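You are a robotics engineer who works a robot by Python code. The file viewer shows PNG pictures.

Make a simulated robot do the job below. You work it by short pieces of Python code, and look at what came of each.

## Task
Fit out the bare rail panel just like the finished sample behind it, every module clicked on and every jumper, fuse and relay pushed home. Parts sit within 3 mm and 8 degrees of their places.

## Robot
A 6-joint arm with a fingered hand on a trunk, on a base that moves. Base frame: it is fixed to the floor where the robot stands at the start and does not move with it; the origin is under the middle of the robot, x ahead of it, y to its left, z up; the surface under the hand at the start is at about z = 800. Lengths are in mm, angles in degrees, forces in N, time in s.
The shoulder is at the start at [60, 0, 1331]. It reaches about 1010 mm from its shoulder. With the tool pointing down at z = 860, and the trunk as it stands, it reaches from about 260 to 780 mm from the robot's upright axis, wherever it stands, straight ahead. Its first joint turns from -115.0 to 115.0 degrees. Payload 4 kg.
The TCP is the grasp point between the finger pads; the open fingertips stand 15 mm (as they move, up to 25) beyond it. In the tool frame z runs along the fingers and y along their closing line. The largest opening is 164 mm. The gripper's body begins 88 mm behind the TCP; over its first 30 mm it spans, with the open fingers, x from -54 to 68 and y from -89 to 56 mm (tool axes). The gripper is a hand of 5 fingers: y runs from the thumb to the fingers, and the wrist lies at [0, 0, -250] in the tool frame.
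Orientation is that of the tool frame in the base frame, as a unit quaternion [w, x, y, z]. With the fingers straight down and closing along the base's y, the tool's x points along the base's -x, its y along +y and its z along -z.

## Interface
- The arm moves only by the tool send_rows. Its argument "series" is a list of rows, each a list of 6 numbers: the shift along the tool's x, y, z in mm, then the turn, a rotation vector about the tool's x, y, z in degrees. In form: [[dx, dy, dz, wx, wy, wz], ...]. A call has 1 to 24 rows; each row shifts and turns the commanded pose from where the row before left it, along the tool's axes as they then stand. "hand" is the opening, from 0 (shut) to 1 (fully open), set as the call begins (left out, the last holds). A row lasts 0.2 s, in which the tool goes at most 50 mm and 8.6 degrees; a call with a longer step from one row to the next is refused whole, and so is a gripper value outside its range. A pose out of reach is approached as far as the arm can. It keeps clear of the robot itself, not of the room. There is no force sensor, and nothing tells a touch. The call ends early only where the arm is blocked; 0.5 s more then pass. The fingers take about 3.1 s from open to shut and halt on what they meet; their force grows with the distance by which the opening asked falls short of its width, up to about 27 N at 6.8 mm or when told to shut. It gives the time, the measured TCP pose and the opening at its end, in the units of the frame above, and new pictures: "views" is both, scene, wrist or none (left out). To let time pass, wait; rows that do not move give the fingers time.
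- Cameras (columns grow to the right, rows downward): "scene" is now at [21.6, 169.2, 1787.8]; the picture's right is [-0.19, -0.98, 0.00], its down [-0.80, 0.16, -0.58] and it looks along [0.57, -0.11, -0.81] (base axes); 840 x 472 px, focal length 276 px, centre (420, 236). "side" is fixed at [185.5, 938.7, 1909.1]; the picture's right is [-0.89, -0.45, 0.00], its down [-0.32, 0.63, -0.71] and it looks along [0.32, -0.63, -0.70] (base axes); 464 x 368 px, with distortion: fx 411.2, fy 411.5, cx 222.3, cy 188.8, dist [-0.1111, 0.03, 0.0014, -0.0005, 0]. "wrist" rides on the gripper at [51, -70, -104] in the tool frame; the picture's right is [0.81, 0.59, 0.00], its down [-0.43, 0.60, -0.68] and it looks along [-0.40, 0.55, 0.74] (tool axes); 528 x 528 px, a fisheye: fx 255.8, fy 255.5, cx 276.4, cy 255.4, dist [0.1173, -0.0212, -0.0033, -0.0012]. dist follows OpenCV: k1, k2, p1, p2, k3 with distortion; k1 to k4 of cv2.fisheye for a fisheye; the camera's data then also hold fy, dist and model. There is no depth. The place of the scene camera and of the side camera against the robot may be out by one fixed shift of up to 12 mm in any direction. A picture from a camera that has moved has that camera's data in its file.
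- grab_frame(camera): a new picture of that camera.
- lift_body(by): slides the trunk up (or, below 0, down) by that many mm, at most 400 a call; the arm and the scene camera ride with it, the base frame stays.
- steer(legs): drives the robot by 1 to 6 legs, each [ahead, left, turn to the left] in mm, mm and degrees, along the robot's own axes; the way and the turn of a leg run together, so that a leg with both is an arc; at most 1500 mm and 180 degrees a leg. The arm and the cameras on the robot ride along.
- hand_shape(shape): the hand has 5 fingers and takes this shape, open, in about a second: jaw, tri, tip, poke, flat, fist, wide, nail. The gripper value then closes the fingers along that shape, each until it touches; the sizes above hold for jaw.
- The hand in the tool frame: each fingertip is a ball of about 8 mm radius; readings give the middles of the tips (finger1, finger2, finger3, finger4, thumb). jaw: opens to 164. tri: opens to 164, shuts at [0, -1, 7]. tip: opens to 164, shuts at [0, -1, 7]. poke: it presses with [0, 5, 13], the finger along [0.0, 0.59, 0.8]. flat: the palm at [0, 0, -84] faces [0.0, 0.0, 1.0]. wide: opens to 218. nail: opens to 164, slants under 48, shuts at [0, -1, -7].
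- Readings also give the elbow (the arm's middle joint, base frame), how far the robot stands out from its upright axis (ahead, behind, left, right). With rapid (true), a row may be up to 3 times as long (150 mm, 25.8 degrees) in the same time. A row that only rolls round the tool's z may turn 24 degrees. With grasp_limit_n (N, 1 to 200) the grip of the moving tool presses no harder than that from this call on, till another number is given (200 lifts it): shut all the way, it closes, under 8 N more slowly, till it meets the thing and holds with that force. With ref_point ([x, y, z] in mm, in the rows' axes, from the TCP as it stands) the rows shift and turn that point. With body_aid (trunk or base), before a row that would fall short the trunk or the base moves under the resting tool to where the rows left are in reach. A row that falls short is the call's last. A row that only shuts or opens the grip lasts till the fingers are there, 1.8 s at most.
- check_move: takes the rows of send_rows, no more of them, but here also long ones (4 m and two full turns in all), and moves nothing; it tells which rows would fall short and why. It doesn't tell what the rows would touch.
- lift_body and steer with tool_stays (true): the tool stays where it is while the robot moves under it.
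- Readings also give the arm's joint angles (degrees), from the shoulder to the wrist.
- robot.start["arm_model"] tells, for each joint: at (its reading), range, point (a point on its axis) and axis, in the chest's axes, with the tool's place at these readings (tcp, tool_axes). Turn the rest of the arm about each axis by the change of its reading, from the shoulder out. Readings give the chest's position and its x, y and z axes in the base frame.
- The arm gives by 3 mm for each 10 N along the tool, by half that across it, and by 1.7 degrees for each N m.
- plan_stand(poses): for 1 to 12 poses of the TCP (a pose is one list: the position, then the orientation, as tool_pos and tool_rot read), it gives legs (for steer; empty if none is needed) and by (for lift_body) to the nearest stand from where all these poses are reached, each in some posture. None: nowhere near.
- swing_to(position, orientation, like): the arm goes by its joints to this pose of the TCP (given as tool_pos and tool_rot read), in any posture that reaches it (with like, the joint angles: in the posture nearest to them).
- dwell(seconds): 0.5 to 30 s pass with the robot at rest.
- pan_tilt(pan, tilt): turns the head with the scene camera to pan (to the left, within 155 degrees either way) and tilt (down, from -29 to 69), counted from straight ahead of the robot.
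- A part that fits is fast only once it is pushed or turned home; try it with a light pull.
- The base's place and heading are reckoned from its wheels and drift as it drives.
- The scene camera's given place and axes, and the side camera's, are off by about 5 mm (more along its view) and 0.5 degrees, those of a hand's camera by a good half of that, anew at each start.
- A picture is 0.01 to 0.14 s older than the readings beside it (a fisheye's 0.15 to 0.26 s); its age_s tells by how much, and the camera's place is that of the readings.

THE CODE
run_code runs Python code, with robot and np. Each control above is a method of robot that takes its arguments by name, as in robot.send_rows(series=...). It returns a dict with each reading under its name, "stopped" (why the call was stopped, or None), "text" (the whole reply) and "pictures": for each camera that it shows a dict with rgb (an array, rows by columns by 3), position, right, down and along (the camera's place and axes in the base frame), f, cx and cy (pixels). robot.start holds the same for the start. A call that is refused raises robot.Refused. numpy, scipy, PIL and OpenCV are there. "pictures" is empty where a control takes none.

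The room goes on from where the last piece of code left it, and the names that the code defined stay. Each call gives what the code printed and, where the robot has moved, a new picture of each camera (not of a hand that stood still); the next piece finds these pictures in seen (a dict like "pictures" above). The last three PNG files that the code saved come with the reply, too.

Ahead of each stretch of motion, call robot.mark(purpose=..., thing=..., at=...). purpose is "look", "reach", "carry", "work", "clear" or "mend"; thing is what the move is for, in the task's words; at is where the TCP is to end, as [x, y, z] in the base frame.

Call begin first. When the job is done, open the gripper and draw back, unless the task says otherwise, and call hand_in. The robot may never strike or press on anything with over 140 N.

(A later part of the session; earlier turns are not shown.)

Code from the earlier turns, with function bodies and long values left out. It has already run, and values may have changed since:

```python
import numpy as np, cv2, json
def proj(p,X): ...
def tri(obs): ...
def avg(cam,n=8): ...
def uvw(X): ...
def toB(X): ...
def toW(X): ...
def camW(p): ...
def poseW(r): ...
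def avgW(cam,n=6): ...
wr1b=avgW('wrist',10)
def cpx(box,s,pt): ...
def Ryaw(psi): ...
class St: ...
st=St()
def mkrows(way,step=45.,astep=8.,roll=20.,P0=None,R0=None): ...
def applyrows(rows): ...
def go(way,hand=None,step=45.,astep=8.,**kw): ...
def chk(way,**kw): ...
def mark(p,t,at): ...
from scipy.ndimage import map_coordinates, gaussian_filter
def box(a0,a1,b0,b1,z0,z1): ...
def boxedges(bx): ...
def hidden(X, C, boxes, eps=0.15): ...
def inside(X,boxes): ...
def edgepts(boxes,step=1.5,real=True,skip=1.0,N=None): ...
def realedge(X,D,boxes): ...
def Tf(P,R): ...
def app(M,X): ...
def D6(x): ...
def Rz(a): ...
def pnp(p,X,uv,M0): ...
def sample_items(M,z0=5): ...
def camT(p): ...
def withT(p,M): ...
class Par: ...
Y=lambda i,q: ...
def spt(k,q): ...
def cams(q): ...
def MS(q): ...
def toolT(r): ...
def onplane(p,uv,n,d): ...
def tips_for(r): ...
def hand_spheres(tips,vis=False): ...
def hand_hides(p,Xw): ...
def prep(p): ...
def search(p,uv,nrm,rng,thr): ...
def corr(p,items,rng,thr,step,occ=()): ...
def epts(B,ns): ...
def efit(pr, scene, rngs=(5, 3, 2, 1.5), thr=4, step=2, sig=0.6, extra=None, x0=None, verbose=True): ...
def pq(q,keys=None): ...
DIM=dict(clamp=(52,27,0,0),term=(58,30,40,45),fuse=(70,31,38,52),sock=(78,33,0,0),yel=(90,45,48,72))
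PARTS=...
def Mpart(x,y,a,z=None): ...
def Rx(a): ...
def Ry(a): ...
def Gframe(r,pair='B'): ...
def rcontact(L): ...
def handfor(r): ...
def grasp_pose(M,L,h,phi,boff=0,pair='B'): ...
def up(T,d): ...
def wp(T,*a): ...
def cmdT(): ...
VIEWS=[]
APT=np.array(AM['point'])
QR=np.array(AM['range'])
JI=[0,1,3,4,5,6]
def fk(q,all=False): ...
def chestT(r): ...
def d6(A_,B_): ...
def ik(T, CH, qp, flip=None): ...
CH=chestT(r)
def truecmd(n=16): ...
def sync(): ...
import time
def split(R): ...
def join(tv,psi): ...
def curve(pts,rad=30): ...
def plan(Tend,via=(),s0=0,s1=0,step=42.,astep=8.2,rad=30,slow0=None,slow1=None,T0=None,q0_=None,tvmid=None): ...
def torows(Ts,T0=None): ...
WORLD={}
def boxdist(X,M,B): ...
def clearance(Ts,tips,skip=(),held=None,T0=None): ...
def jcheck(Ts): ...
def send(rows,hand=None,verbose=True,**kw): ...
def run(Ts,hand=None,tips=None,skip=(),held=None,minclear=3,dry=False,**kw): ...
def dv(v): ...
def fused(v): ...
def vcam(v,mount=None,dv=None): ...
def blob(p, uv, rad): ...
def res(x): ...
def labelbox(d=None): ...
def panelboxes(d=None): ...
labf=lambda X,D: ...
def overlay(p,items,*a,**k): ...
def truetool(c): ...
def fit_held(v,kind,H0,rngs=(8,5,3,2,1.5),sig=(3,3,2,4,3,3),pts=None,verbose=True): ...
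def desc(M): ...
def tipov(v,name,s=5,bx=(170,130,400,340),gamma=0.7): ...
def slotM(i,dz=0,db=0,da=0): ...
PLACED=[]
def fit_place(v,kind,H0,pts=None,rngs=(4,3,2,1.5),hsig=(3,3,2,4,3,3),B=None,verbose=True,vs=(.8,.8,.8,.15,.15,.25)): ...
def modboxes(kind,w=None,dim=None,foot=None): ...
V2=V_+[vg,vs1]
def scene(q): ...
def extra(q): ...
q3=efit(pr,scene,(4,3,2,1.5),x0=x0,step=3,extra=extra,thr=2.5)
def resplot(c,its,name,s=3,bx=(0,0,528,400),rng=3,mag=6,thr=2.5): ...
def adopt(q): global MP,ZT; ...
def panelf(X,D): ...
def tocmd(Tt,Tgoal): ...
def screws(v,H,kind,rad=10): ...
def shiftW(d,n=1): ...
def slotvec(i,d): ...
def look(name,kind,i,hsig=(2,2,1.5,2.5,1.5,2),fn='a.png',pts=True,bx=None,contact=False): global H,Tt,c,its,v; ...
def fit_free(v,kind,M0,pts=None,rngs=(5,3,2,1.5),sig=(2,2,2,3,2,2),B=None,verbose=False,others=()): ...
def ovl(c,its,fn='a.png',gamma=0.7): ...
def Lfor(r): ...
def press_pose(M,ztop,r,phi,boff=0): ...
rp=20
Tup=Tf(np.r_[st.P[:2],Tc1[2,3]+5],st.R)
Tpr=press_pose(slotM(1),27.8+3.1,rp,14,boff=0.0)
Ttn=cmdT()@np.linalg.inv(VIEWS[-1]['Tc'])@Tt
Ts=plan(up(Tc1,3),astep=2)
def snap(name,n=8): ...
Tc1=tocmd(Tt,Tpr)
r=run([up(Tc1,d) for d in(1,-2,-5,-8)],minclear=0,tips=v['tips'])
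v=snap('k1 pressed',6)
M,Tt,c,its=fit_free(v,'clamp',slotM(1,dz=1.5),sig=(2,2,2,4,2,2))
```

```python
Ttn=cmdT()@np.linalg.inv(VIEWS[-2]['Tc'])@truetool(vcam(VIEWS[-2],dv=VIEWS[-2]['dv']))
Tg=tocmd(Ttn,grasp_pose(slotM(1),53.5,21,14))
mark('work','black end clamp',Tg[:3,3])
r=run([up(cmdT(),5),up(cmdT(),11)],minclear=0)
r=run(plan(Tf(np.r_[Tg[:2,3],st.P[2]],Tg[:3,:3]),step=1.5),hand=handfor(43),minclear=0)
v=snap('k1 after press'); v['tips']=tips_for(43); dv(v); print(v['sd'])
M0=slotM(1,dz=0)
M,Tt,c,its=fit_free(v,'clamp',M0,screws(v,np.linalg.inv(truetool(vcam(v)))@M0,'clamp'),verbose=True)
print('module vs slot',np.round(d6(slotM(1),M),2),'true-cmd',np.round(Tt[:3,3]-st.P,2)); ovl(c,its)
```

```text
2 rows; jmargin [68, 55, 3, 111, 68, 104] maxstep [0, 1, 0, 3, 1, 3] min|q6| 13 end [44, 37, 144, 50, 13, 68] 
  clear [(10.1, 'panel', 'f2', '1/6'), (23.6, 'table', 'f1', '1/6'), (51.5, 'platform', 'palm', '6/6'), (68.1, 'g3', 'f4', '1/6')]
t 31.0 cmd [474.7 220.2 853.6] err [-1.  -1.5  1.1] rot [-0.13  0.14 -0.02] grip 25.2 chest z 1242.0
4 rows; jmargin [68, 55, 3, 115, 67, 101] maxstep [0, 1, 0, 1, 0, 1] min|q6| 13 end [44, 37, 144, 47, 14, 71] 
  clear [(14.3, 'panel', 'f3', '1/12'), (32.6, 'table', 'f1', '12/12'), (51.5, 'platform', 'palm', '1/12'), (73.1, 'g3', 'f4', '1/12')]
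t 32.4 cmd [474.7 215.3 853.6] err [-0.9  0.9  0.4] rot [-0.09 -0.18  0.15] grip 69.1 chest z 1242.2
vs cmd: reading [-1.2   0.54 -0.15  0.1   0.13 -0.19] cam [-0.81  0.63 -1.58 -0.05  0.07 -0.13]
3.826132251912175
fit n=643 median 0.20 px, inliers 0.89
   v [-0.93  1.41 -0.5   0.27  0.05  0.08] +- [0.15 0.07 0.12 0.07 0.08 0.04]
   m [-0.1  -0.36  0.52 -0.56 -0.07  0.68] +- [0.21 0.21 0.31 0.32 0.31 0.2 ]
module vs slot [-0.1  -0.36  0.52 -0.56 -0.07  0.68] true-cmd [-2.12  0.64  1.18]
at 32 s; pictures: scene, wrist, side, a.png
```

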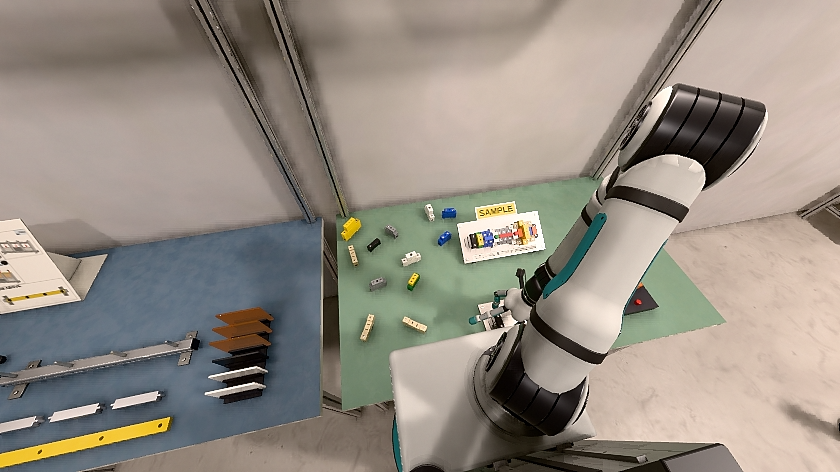

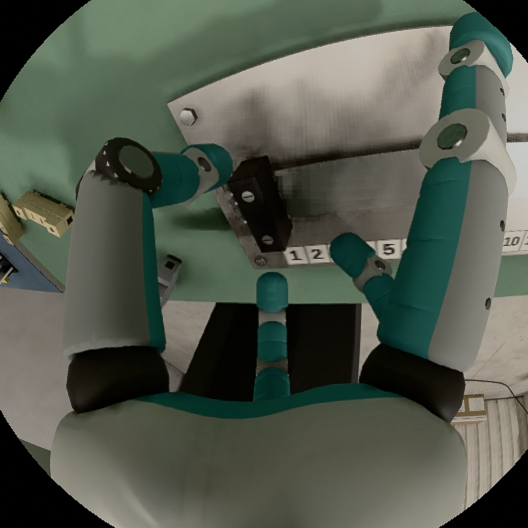

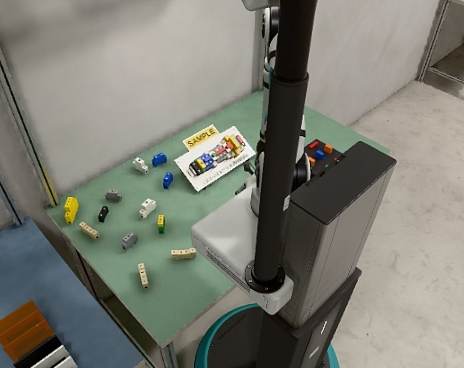

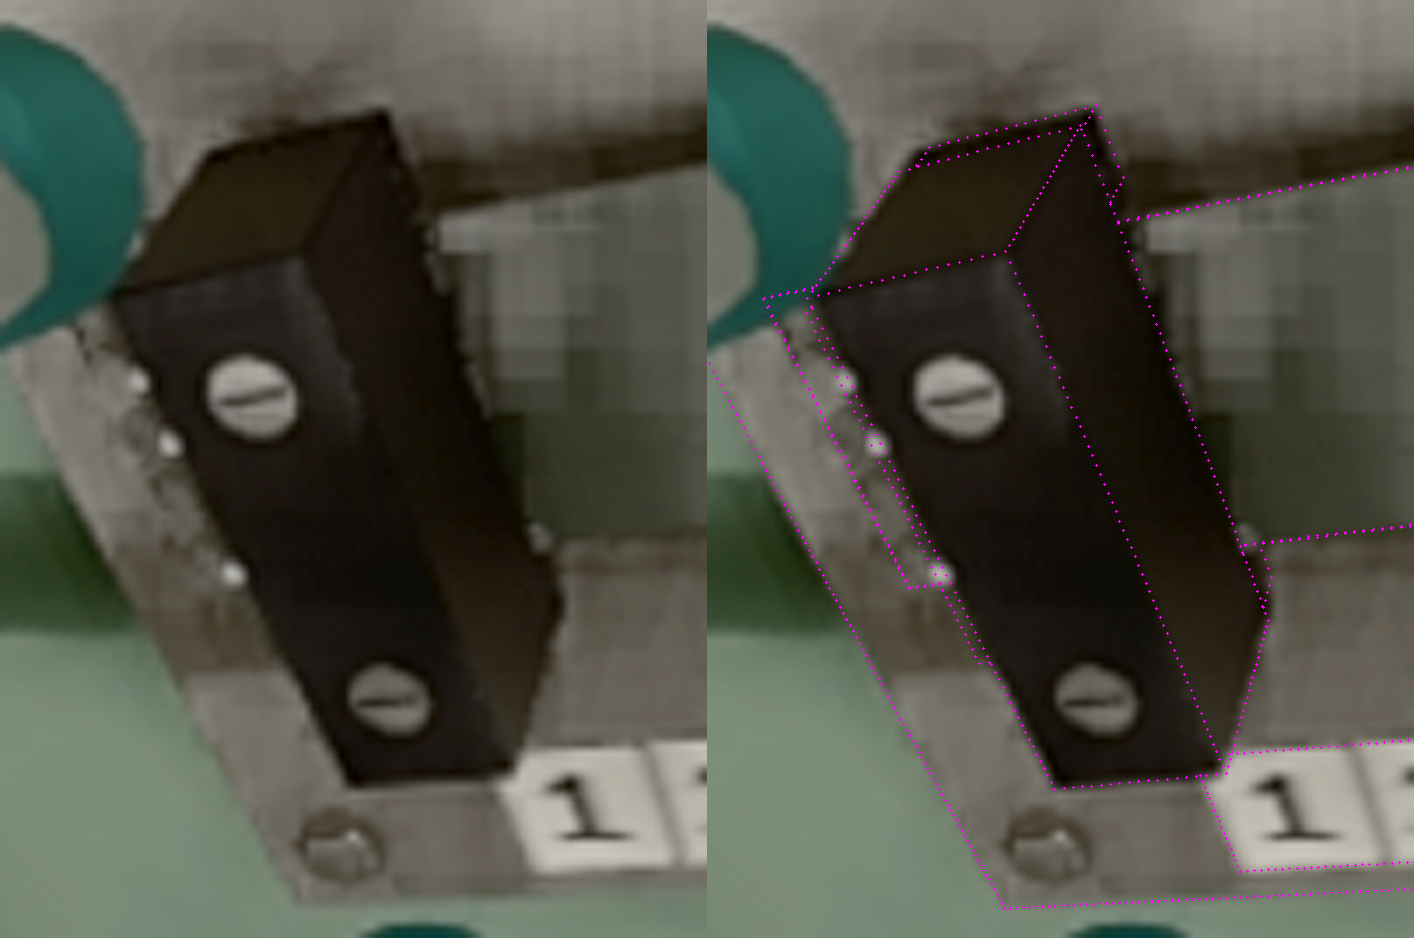

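```python
M1=M.copy()
Tg=tocmd(Tt,grasp_pose(M,53.5,22,9))
r=run(plan(Tg,step=9,slow1=5),minclear=0,tips=tips_for(43))
r=send([[0]*6],hand=handfor(rcontact(53.5)-4),grasp_limit_n=8); print(r['fingertips'])
va=snap('k1 regrip',4); va['contact']=True
r=run([up(cmdT(),2.5),up(cmdT(),5)],minclear=-3); print(r['fingertips'])
v=snap('k1 pulled'); v['contact']=True
M,Tt,c,its=fit_free(v,'clamp',M1,screws(v,np.linalg.inv(truetool(vcam(v)))@M1,'clamp'))
print('module vs slot',np.round(d6(slotM(1),M),2),'true-cmd',np.round(Tt[:3,3]-st.P,2)); print('tips in slot',np.round(app(np.linalg.inv(slotM(1))@Tt,v['tips']),1).tolist()); ovl(c,its)
```

```text
3 rows; jmargin [69, 56, 3, 94, 70, 106] maxstep [1, 2, 0, 9, 2, 8] min|q6| 7 end [41, 40, 144, 70, 7, 50] 
  clear [(1.3, 'panel', 'f2', '9/9'), (14.6, 'table', 'f2', '9/9'), (53.2, 'platform', 'palm', '1/9'), (60.1, 'g3', 'f4', '9/9')]
t 33.4 cmd [475.1 215.5 834.8] err [-1.5  1.1 -0.4] rot [ 0.04  0.23 -0.23] grip 69.2 chest z 1242.1
t 34.7 cmd [475.1 215.5 834.8] err [-1.4  1.2 -0.4] rot [ 0.04  0.24 -0.39] grip 54.4 chest z 1242.1
[[105.1, -33.6, -4.9], [18.7, 29.7, 6.5], [-20.2, 27.9, 5.8], [-104.9, -34.1, -3.7], [-0.1, -33.7, 5.4]]
2 rows; jmargin [71, 57, 3, 96, 73, 117] maxstep [0, 1, 0, 2, 0, 2] min|q6| 7 end [41, 39, 144, 65, 8, 55] 
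  clear [(1.7, 'panel', 'f2', '1/6'), (16.5, 'table', 'f2', '1/6'), (59.9, 'g3', 'f4', '1/6'), (61.6, 'platform', 'palm', '6/6')]
t 35.6 cmd [475.1 215.5 839.8] err [ 0.9 -0.  -1.3] rot [-0.16  0.33 -0.22] grip 50.4 chest z 1242.0
[[92.2, -30.1, 4.4], [14.6, 22.0, 3.6], [-21.0, 29.2, 6.9], [-91.1, -29.7, 4.3], [0.1, -32.9, 5.7]]
module vs slot [ 0.11  0.22  0.36 -0.1   0.21  0.1 ] true-cmd [-0.12 -0.03 -1.12]
tips in slot [[-59.7, 88.9, 11.9], [14.2, 32.6, 22.9], [32.2, 1.0, 25.1], [-1.7, -82.5, 41.4], [-33.4, 1.6, 25.5]]
at 36 s; pictures: scene, wrist, side, a.png
```

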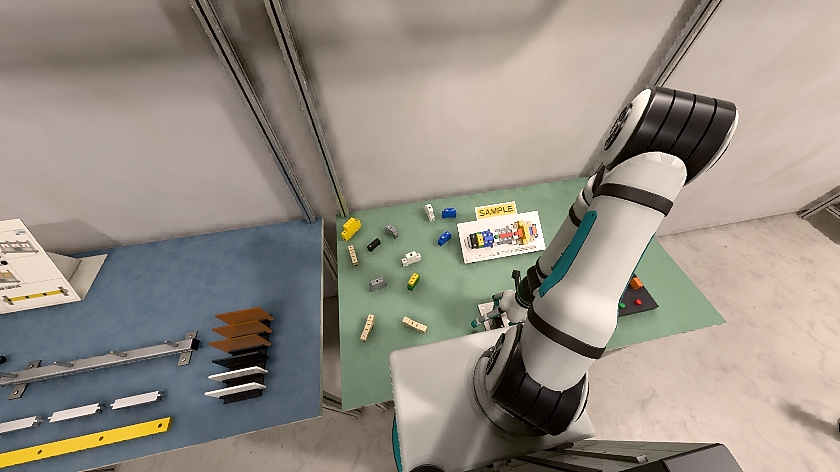

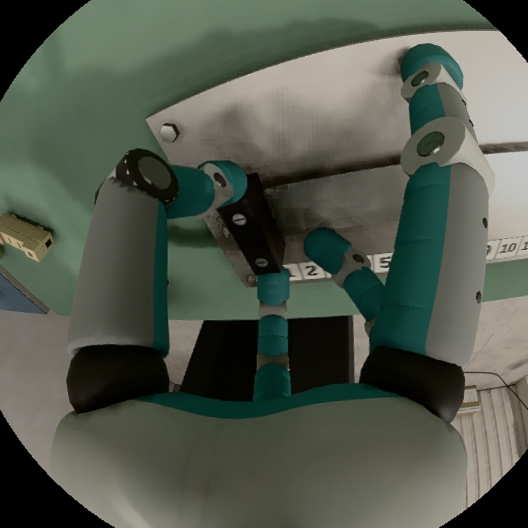

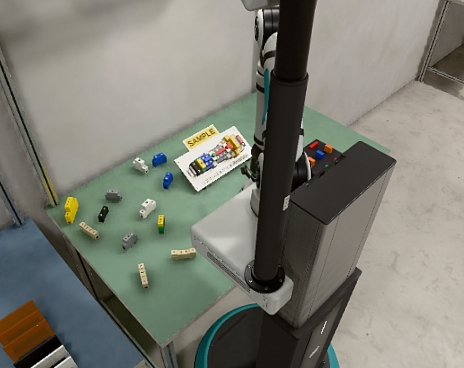

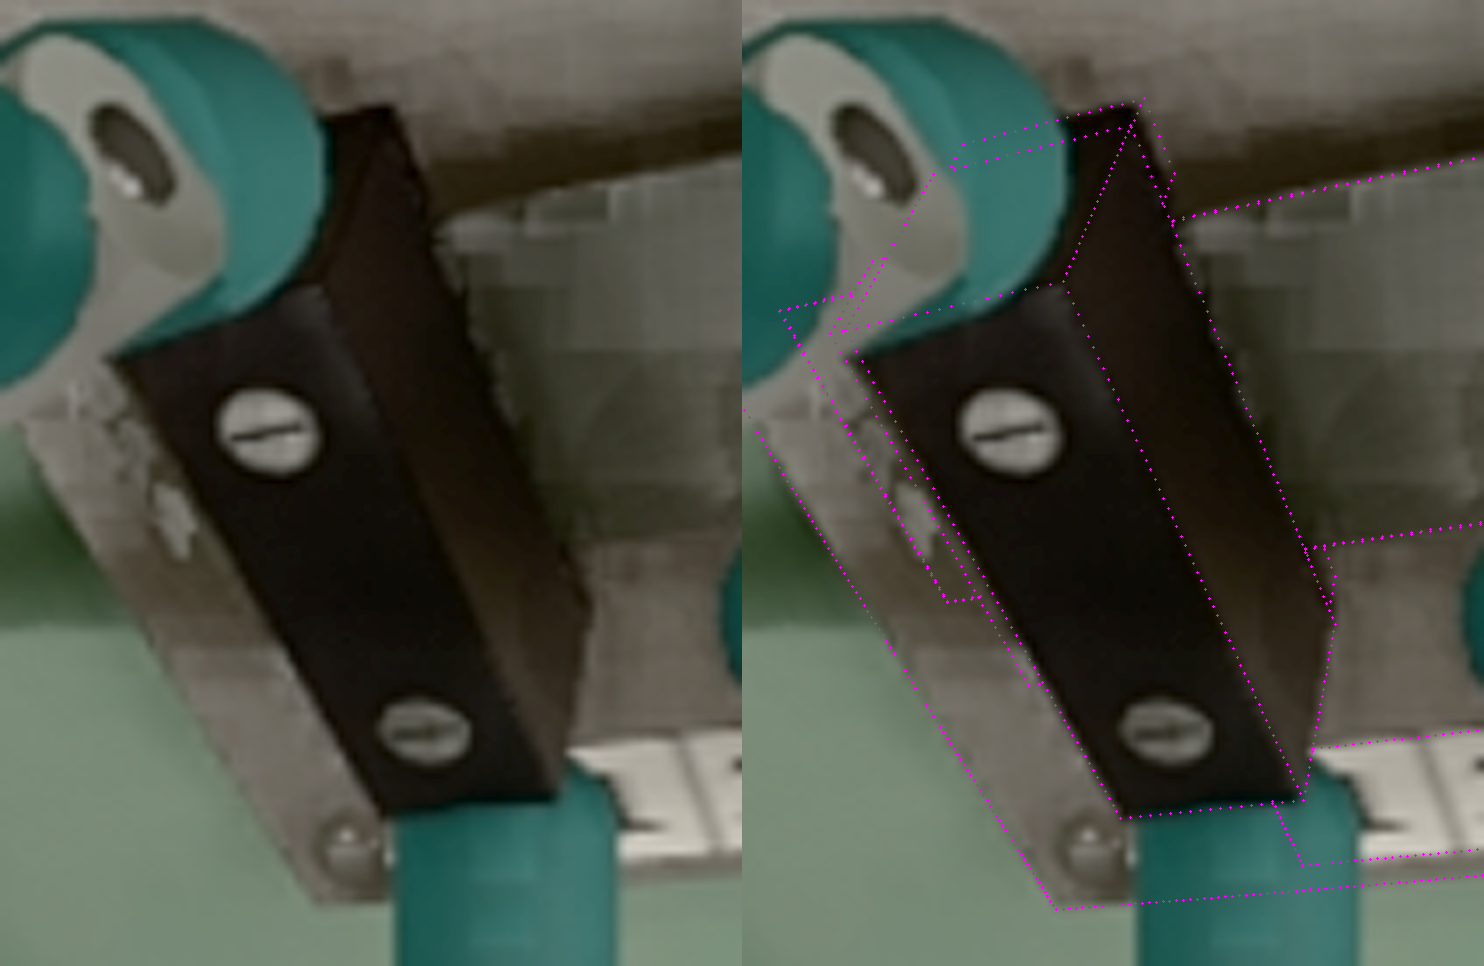

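```python
def addplaced(name,kind,M,B=None):
    B=modboxes(kind) if B is None else B; PLACED.append([name,kind,M,B]); WORLD[name]=(M,B)
ZS=1.9; addplaced('k1','clamp',slotM(1,db=0.1))
def grad(p):
    if 'gx' not in p:
        prep(p); g=gaussian_filter(p['g'],(0.7,0.7,0)).astype(np.float32); p['gx']=cv2.Sobel(g,cv2.CV_32F,1,0)/8; p['gy']=cv2.Sobel(g,cv2.CV_32F,0,1)/8
def coarse(c,M0,B,rxy=10,ra=8,dxy=1.0,da=2,occ=()):
    grad(c); X,D,_=edgepts(B,2.0); ok=realedge(X,D,B)&~hidden(X,app(np.linalg.inv(M0),c['position']),B)&~hand_hides(c,app(M0,X))
    for o in occ: Mi=np.linalg.inv(o[0]); ok&=~hidden(app(Mi@M0,X),app(Mi,c['position']),o[1])
    X,D=X[ok],D[ok]; best=(-1,)
    g=np.arange(-rxy,rxy+.01,dxy); G=np.stack(np.meshgrid(g,g,[0.]),-1).reshape(-1,3)
    for a in np.arange(-ra,ra+.01,da):
        M=M0@Tf([0,0,0],Rz(a)); Xw=app(M,X); tg=proj(c,app(M,X+.2*D))-proj(c,Xw); ln=np.linalg.norm(tg,axis=1); tg/=ln[:,None]
        U=proj(c,Xw[None]+G[:,None]).astype(np.float32)
        gx=cv2.remap(c['gx'],U[...,0],U[...,1],cv2.INTER_LINEAR); gy=cv2.remap(c['gy'],U[...,0],U[...,1],cv2.INTER_LINEAR)
        m=np.linalg.norm(-gx*tg[None,:,1,None]+gy*tg[None,:,0,None],axis=2); s_=(np.sqrt(np.minimum(m,20))*ln).sum(1)/ln.sum(); j=s_.argmax()
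        if s_[j]>best[0]: best=(s_[j],Tf(M[:3,3]+G[j],M[:3,:3]))
    return best[1]
def yawof(M): return np.degrees(np.arctan2(M[1,0],M[0,0]))
def setpart(n,M): PARTS[n]=(PARTS[n][0],M[0,3],M[1,3],yawof(M)); WORLD[n]=(M,modboxes(PARTS[n][0]))
prep(wr1b); grad(wr1b); c1=vcam(wr1b,dv=q3['v0']); c2=vcam(V2[2],dv=q3['v2'])
for n in('pe','w1','k2','y','b1','w2','g2'):
    k=PARTS[n][0]; M=coarse(c2 if n in('b1','w1','w2') else c1,Mpart(*PARTS[n][1:]),modboxes(k),12,8,1.5); print(n,np.round(PARTS[n][1:],1),np.round([M[0,3],M[1,3],yawof(M)],1)); setpart(n,M)
c3=vcam(VIEWS[-3],dv=VIEWS[-3].get('dv'))
for n in('s2','g3'):
    k=PARTS[n][0]; M=coarse(c3,Mpart(*PARTS[n][1:]),modboxes(k),14,8,1.5); print(n,np.round(PARTS[n][1:],1),np.round([M[0,3],M[1,3],yawof(M)],1)); setpart(n,M)
allp=[WORLD[n] for n in PARTS if n!='k1']
overlay(c1,allp,'a.png',9,bx=(200,245,390,370)); overlay(c2,allp,'b.png',6,bx=(170,275,400,400)); overlay(c3,allp,'c.png',6,bx=(0,170,200,320));
```

```text
pe [668 462 -42] [672.5 465.  -38. ]
w1 [755 455 -78] [762.5 458.  -76. ]
k2 [845 583 -57] [857. 583. -49.]
y [937 660 -42] [944.5 669.  -44. ]
b1 [815 315 -52] [825.5 313.5 -58. ]
w2 [958 342  -3] [968.5 340.5   5. ]
g2 [893 508  28] [905.  509.5  36. ]
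s2 [518 486  53] [523.5 493.   59. ]
g3 [400 378 -47] [399.5 383.5 -53. ]
at 36 s; pictures: a.png, b.png, c.png
```

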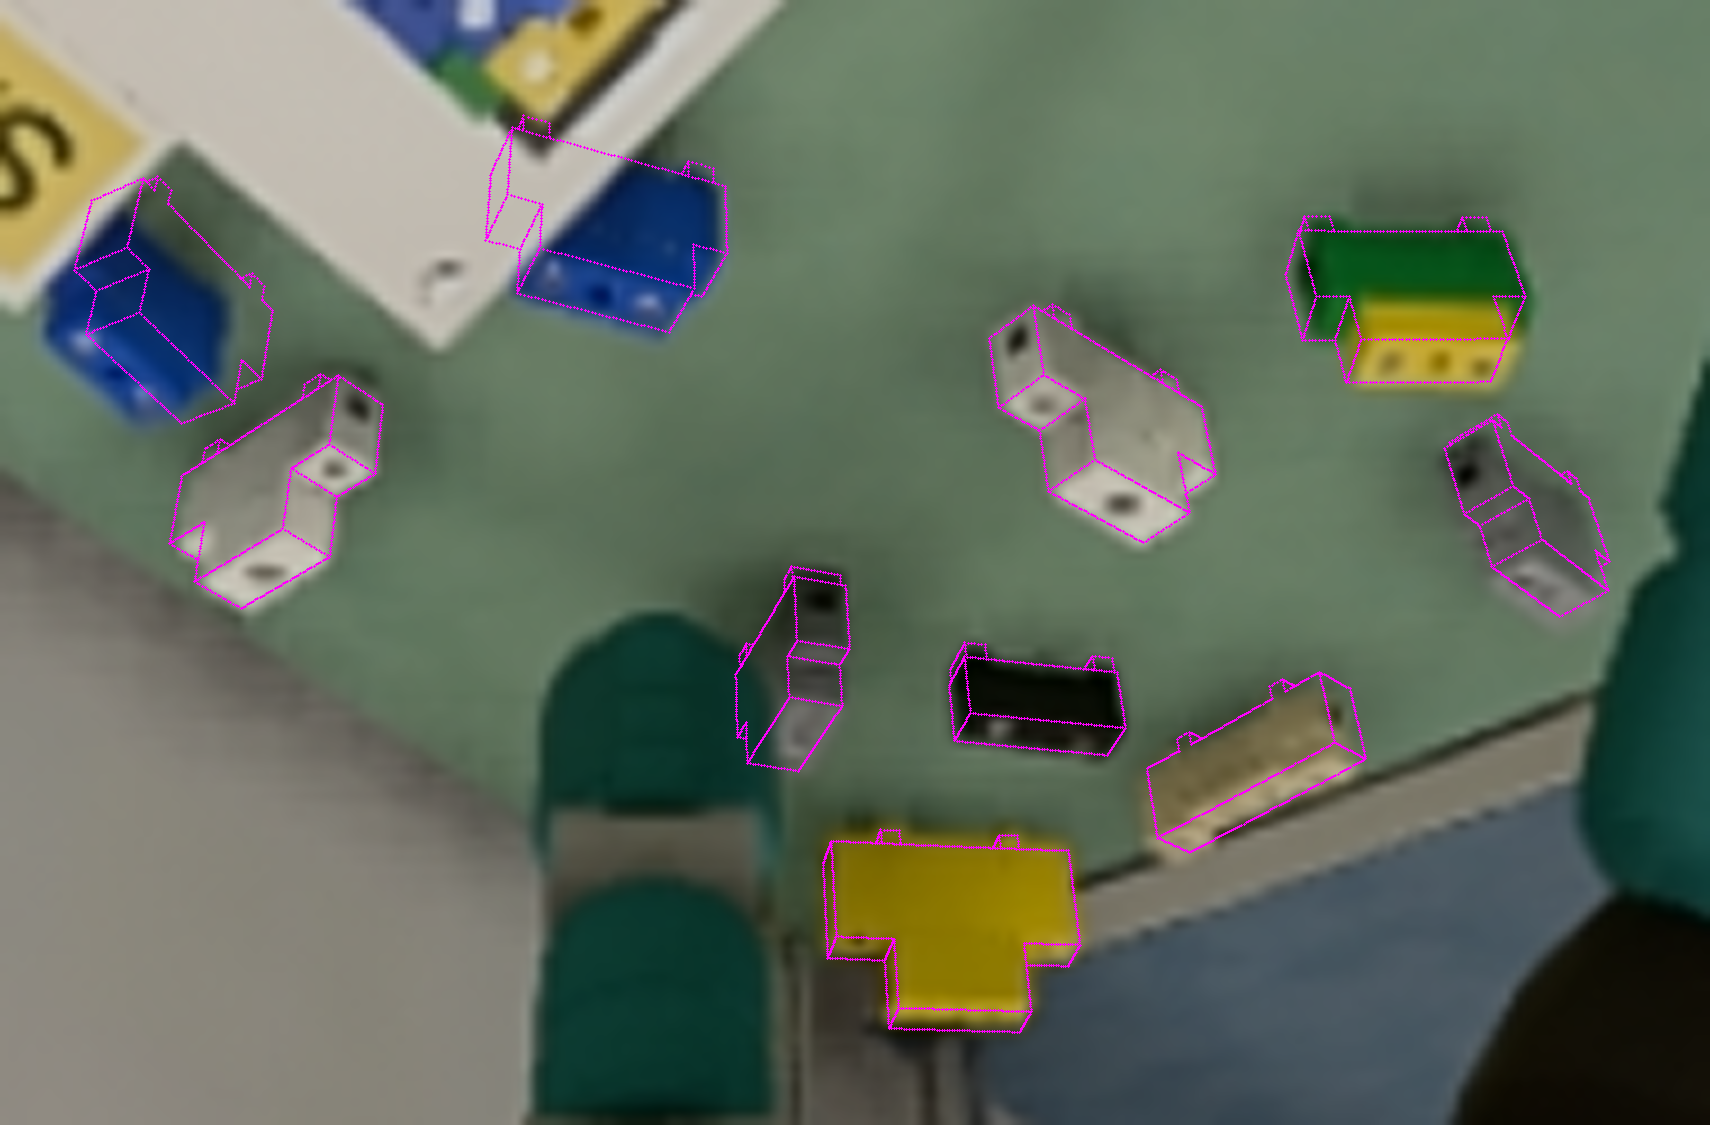

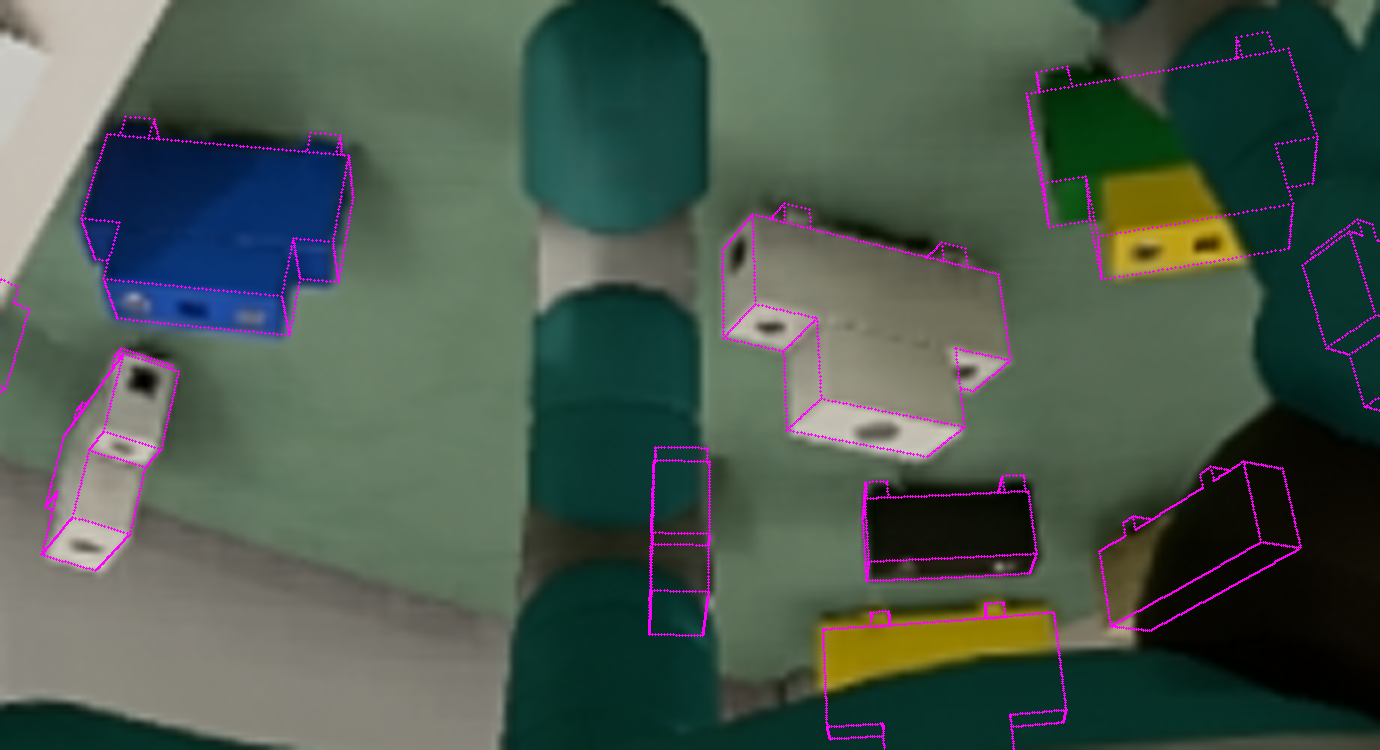

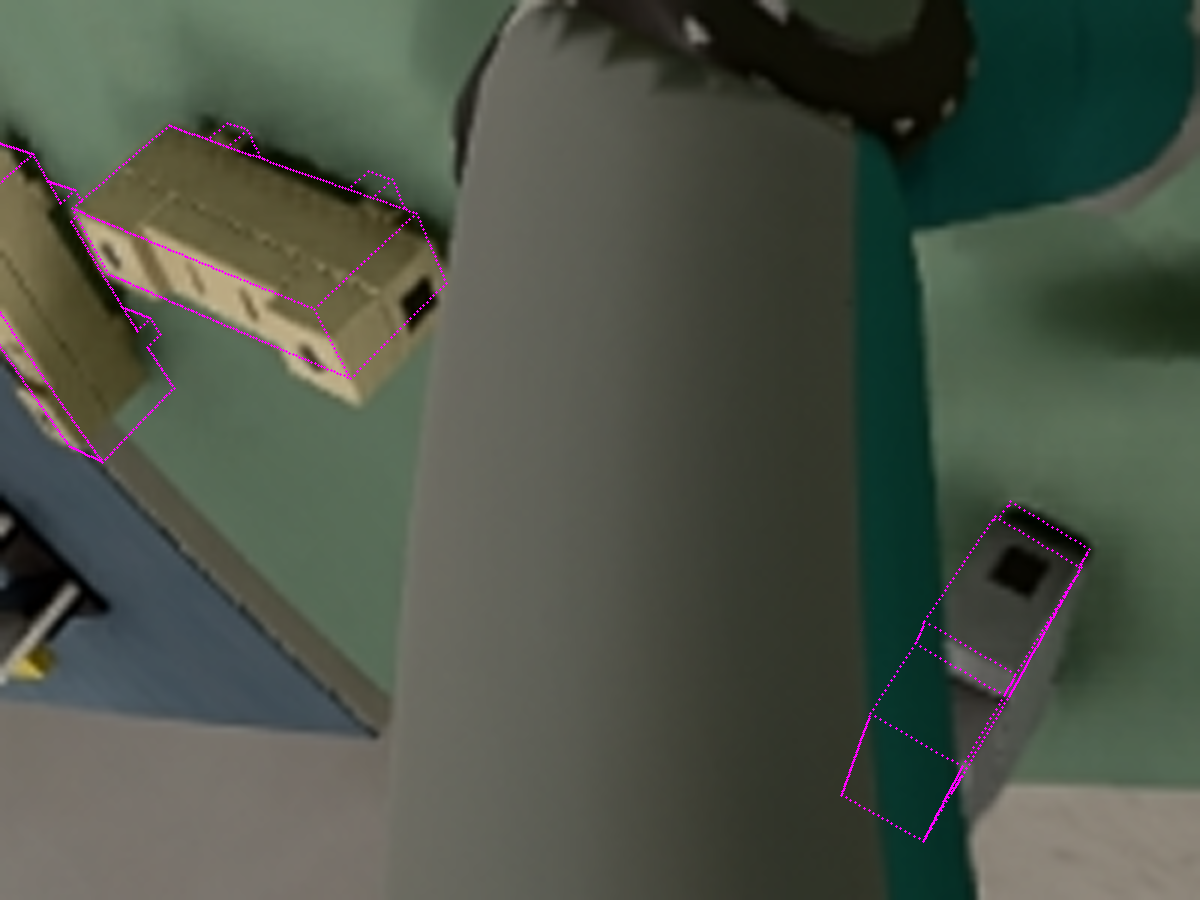

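```python
def jstats(Ts):
    qp=np.array(st.r['joint angles']); Q=[qp]
    for T in Ts:
        q=ik(T,CH,qp)
        if q is None: return None
        Q.append(q); qp=q
    Q=np.array(Q); return np.minimum(Q-QR[:,0],QR[:,1]-Q)[1:,JI].min(),np.abs(np.diff(Q[:,4])).max(),np.abs(Q[:,5]).min()
def autoplan(Tend,lift=25,drop=15,tips=None,held=None,skip=(),want=10,slow0=12,slow1=10,zs=(0,20,45,75),step=42):
    P0=st.P; P1=Tend[:3,3]; sh=app(CH,APT[1])[:2]; tips=st.r['fingertips'] if tips is None else tips; C=[]
    for dz in zs:
      for out in(0,45,90):
        for bump in(0,6,12):
            z=max(P0[2]+lift,P1[2]+drop)+dz; a=np.r_[P0[:2],max(P0[2]+lift,min(z,P0[2]+lift+dz*0.6+25))]; b=np.r_[P1[:2],max(P1[2]+drop,min(z,P1[2]+drop+dz*0.6+25))]
            m=(a+b)/2; e=m[:2]-sh; e/=np.linalg.norm(e); m[:2]+=e*out; m[2]=z
            via=[a,m,b] if (out or dz) else [a,b]
            Ts=plan(Tend,via=via,s0=min(lift*0.7,15),s1=min(drop*0.6,10),slow0=slow0,slow1=slow1,step=step,rad=70,tvmid=np.array([-e[1],e[0],0])*bump)
            js=jstats(Ts)
            if js is None or js[0]<0.7 or js[1]>17 or js[2]<4: continue
            C.append((len(Ts)+dz/30+out/60+bump/8+js[1]/8,Ts,(dz,out,bump)))
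    C.sort(key=lambda c:c[0]); best=None
    for cost,Ts,par in C:
        far=[T for T in Ts if np.linalg.norm(T[:2,3]-P0[:2])>12 and np.linalg.norm(T[:2,3]-P1[:2])>12] or Ts
        cl=clearance(far[1:] or far,tips,skip,held,far[0])[0][0]
        if best is None or cl>best[0]: best=(cl,Ts,par)
        if cl>=want: break
    print('plan',best[2],'mid clearance',best[0]); return best[1]
GR=dict(clamp=(53.5,21,10),term=(40,39.5,14),fuse=(38,41,14),sock=(78,27,11),yel=(48,55,12))
NAME=dict(k='black end clamp',p='green-yellow terminal',b='blue terminal',w='white fuse terminal',g='grey terminal',s='relay socket',y='yellow module')
def options(n):
    k,x,y,a=PARTS[n]
    for f in(0,180):
        Tg=grasp_pose(Mpart(x,y,a+f),*GR[k]); q=ik(Tg,CH,None,0); t=tips_for(rcontact(GR[k][0])+7); t2=t.copy(); t2[[0,3]]=t2[[0,3]]*[.82,.82,0]+[0,0,4]
        print(n,f,None if q is None else np.round(q[JI]).astype(int).tolist(),clearance([up(Tg,30),up(Tg,15),Tg],t,skip=(n,))[:2],clearance([Tg],t2,skip=(n,))[:1])
options('pe')
def approach(n,f,lift=25,hover=30,phi=None,**kw):
    k,x,y,a=PARTS[n]; st.Mobj=Mpart(x,y,a+f); st.gr=GR[k] if phi is None else (*GR[k][:2],phi); Tg=grasp_pose(st.Mobj,*st.gr); ro=rcontact(GR[k][0])+7; st.obj=n
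    mark('reach',NAME[n[0]],Tg[:3,3]); rmax=max(ro,-st.r['fingertips'][4][1])
    Ts=autoplan(up(Tg,hover),lift=lift,tips=tips_for(rmax),**kw); return run(Ts,hand=handfor(ro),tips=tips_for(rmax),minclear=0)
mark('clear','black end clamp',st.P+[0,0,20])
r=send([[0]*6],hand=handfor(42))
r=run([up(cmdT(),12)],minclear=0,tips=tips_for(42))
approach('pe',0,lift=14)
v=snap('pe hover'); dv(v); c=vcam(v); M=coarse(c,st.Mobj,modboxes('term'),8,8); print(np.round(d6(st.Mobj,M),1)); ovl(c,[(M,modboxes('term'))])
```

```text
pe 0 [-21, 48, 111, -13, 34, 53] [(-8.3, 'g1', 'f1', '7/7'), (13.9, 'w1', 'f2', '7/7')] [(-8.5, 'g1', 'f1', '1/1')]
pe 180 [-10, 41, 131, 105, 10, 105] [(22.2, 'table', 'f2', '7/7'), (38.6, 'w1', 'th', '7/7')] [(12.8, 'table', 'f1', '1/1')]
t 37.3 cmd [475.1 215.5 839.8] err [-0.3  0.2  1.1] rot [ 0.04  0.23 -0.23] grip 70.0 chest z 1242.1
1 rows; jmargin [71, 54, 2, 109, 73, 107] maxstep [0, 2, 1, 8, 1, 8] min|q6| 8 end [41, 36, 145, 55, 8, 65] 
  clear [(3.4, 'k1', 'f3', '1/3'), (9.5, 'panel', 'f2', '1/3'), (23.7, 'table', 'f2', '1/3'), (52.8, 'platform', 'palm', '3/3')]
t 38.1 cmd [475.1 215.5 851.8] err [-2.2  0.8 -0.1] rot [-0.06  0.28 -0.23] grip 70.0 chest z 1242.0
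Traceback (most recent call last):
  File "code41", line 43, in <module>
    approach('pe',0,lift=14)
    ~~~~~~~~^^^^^^^^^^^^^^^^
  File "code41", line 39, in approach
    Ts=autoplan(up(Tg,hover),lift=lift,tips=tips_for(rmax),**kw); return run(Ts,hand=handfor(ro),tips=tips_for(rmax),minclear=0)
  File "code41", line 27, in autoplan
    print('plan',best[2],'mid clearance',best[0]); return best[1]
                 ~~~~^^^
TypeError: 'NoneType' object is not subscriptable
at 38 s; pictures: scene, wrist, side
```

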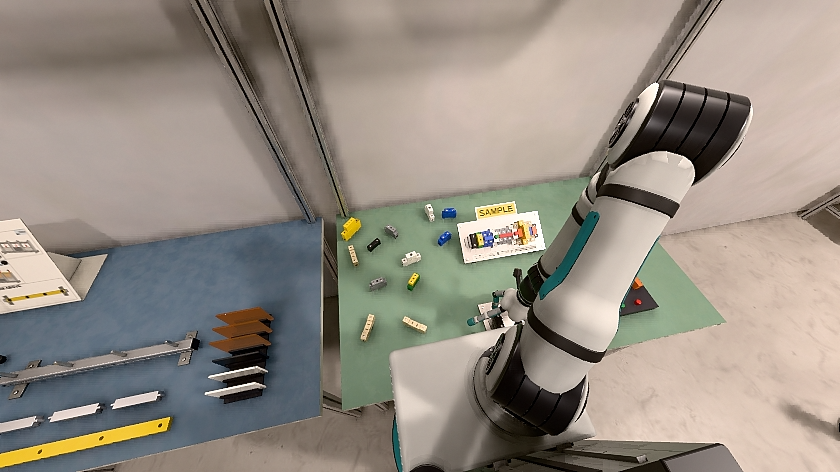

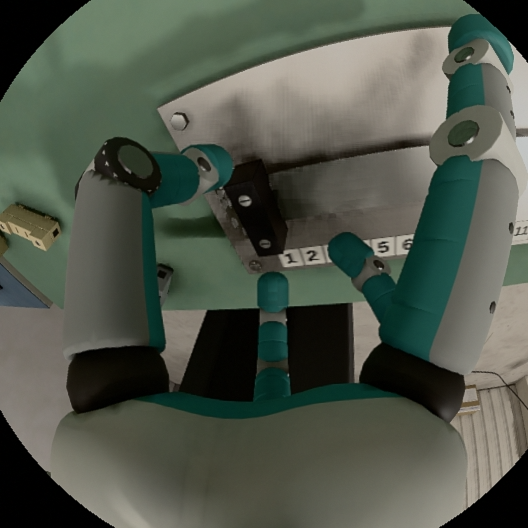

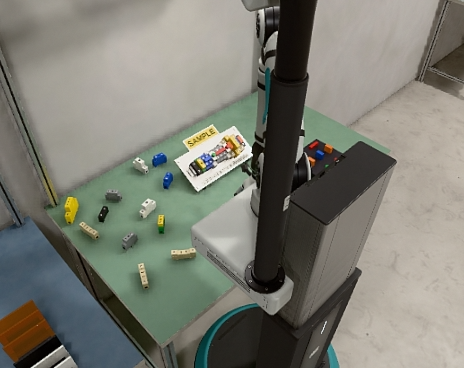

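```python
def autoplan(Tend,lift=25,drop=15,tips=None,held=None,skip=(),want=10,slow0=12,slow1=10,zs=(0,20,45,75),step=42,lv=(0,0),dvv=(0,0)):
    P0=st.P; P1=Tend[:3,3]; sh=app(CH,APT[1])[:2]; tips=st.r['fingertips'] if tips is None else tips; C=[]
    for dz in zs:
      for out in(0,45,90):
        for bump in(0,6,12):
          for ex in((0,1) if dz else (0,)):
            a=P0+[*lv,lift+ex*dz*0.7]; b=P1+[*dvv,drop+ex*dz*0.7]
            m=(a+b)/2; e=m[:2]-sh; e/=np.linalg.norm(e); m[:2]+=e*out; m[2]=max(m[2]+(1-ex*0.7)*dz,max(P0[2]+lift,P1[2]+drop)+dz*0.8) if dz else m[2]
            via=[a,m,b] if (out or dz) else [a,b]
            Ts=plan(Tend,via=via,s0=min(lift*0.7,15),s1=min(drop*0.6,10),slow0=slow0,slow1=slow1,step=step,rad=70,tvmid=np.array([-e[1],e[0],0])*bump)
            js=jstats(Ts)
            if js is None or js[0]<0.7 or js[1]>17 or js[2]<4: continue
            C.append((len(Ts)+dz/30+out/60+bump/8+js[1]/8,Ts,(dz,out,bump,ex)))
    C.sort(key=lambda c:c[0]); best=None
    for cost,Ts,par in C:
        D=[cmdT()]+Ts; TT=[D[i]@D6(d6(D[i],D[i+1])*a) for i in range(len(Ts)) for a in(.33,.67,1)]
        far=[T for T in TT if np.linalg.norm(T[:2,3]-P0[:2])>15 and np.linalg.norm(T[:2,3]-P1[:2])>15] or TT
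        cl=clearance(far,tips,skip,held)[0][0]
        if best is None or cl>best[0]: best=(cl,Ts,par)
        if cl>=want: break
    if best is None: raise RuntimeError('no path')
    print('plan',best[2],'mid clearance',best[0]); return best[1]
approach('pe',180,lift=9,lv=(4,-4))
v=snap('pe hover'); dv(v); c=vcam(v); M=coarse(c,st.Mobj,modboxes('term'),8,8); print(np.round(d6(st.Mobj,M),1)); ovl(c,[(M,modboxes('term'))])
```

```text
plan (20, 45, 0, 0) mid clearance 15.6
10 rows; jmargin [73, 47, 2, 80, 67, 39] maxstep [7, 2, 2, 8, 1, 12] min|q6| 8 end [-10, 36, 133, 84, 9, 126] 
  clear [(8.3, 'k1', 'f3', '1/30'), (20.1, 'panel', 'f2', '1/30'), (25.0, 'pe', 'f3', '30/30'), (34.8, 'table', 'f2', '1/30')]
t 41.2 cmd [666.1 456.8 873.8] err [-1.8 -2.  -0. ] rot [0.04 0.02 0.21] grip 58.1 chest z 1241.2
vs cmd: reading [ 2.4   1.01 -0.64 -0.08 -0.05 -0.19] cam [ 1.61 -0.2  -1.17 -0.24 -0.06 -0.1 ]
[ 3.   1.1  0.   0.   0.  -2. ]
at 41 s; pictures: scene, wrist, side, a.png
```

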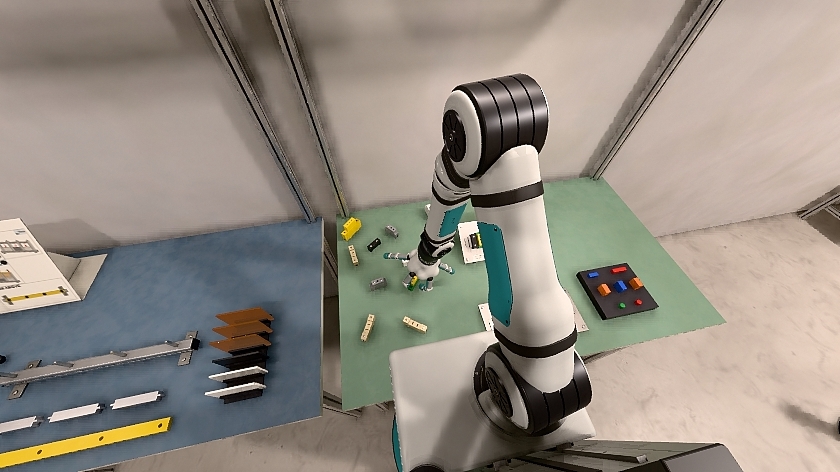

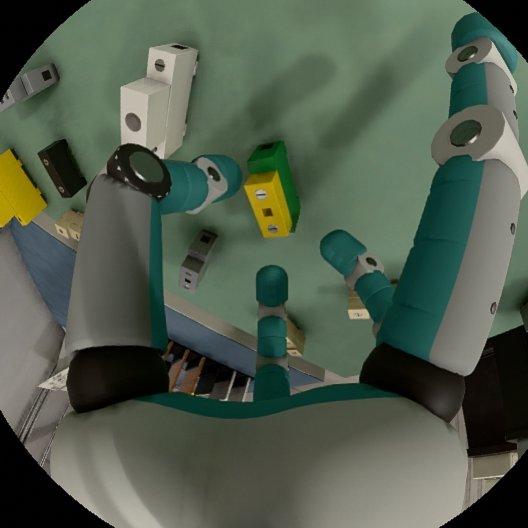

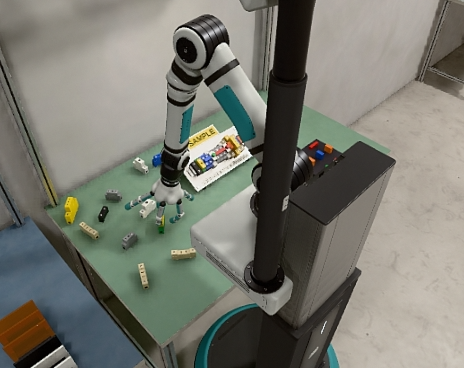

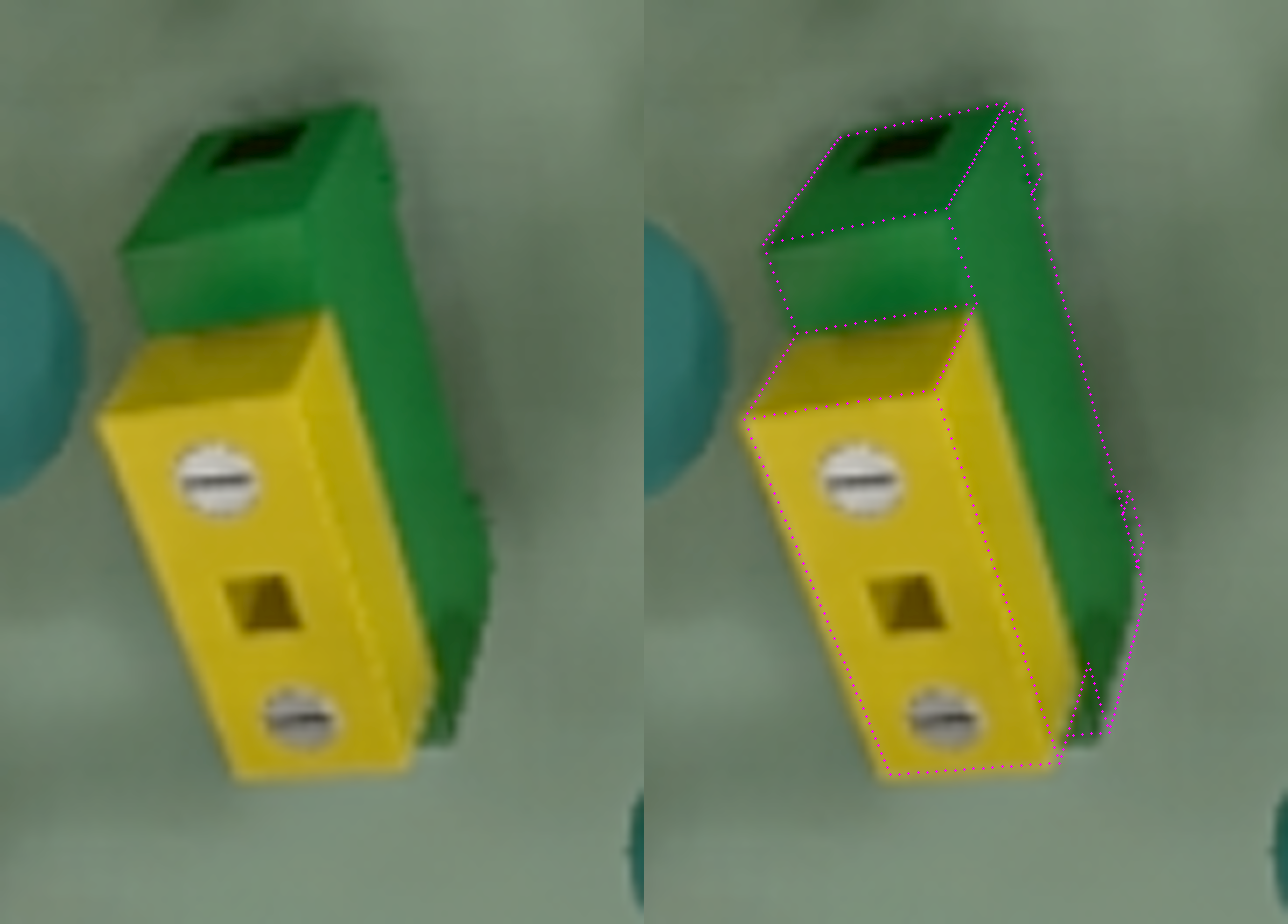

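```python
setpart('pe',M); vpe=v
cc=vcam(v)
for n in('w1','g1','k2','g2'):
    k=PARTS[n][0]; setpart(n,coarse(cc,Mpart(*PARTS[n][1:]),modboxes(k),10,10,1.0))
setpart('b2',coarse(c1,Mpart(950,268,82),modboxes('term'),14,8,1.5,occ=[WORLD['sample']]))
NS=['pe','b1','b2','w1','w2','g1','g2','k2','y']; VS=[wr1b,V2[2],vpe]
pr=Par()
for i,d in enumerate([q3['v0'],q3['v2'],np.zeros(6)]): pr.add('v%d'%i,d,[.5,.5,.5,.12,.12,.2] if i==2 else [.2,.2,.2,.05,.05,.05])
for n in NS: pr.add(n,PARTS[n][1:],[4,4,4])
for k in('term','fuse','yel'): pr.add(k,DIM[k],2)
def scene(q):
    its=[(Mpart(*q[n]),modboxes(PARTS[n][0],dim=q.get(PARTS[n][0]))) for n in NS]
    return [(vcam(v_,dv=q['v%d'%i]),its,[WORLD['sample']]) for i,v_ in enumerate(VS)]
q4=efit(pr,scene,(3,2,1.5),step=2.5,thr=2.5); pq(q4); sc=scene(q4)
overlay(sc[2][0],sc[2][1],'a.png',4,bx=(0,30,320,300)); overlay(sc[1][0],sc[1][1],'b.png',6,bx=(170,275,400,400));
```

```text
fit n=1271 median 0.23 px, inliers 0.90
   v0 [ 0.06 -0.08  0.06  0.02  0.13  0.06] +- [0.19 0.19 0.19 0.03 0.04 0.04]
   v1 [-0.47 -0.54 -0.82 -0.01 -0.08  0.17] +- [0.18 0.19 0.18 0.04 0.04 0.04]
   v2 [-0.27 -0.12  0.29  0.02  0.12  0.  ] +- [0.31 0.26 0.29 0.08 0.07 0.08]
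   pe [670.06 466.14 139.02] +- [0.28 0.33 0.2 ]
   b1 [825.91 312.79 -59.12] +- [0.44 0.31 0.85]
   b2 [945.   261.84  80.85] +- [0.75 0.9  1.99]
   w1 [761.86 457.27 -77.39] +- [0.29 0.34 0.2 ]
   w2 [966.77 340.76   8.08] +- [0.68 0.38 0.4 ]
   g1 [686.5  589.05 -78.68] +- [0.34 0.52 0.25]
   g2 [903.8  510.57  39.94] +- [0.49 0.5  0.26]
   k2 [857.43 584.67 -52.44] +- [0.48 0.55 0.63]
   y [941.39 664.64 -43.31] +- [0.68 0.82 0.91]
   term [57.7  31.63 39.99 45.78] +- [0.24 0.18 0.2  0.17]
   fuse [70.59 31.42 36.54 53.54] +- [0.31 0.18 0.29 0.18]
   yel [88.46 45.68 48.51 71.17] +- [0.54 0.38 0.79 0.82]
at 41 s; pictures: a.png, b.png
```

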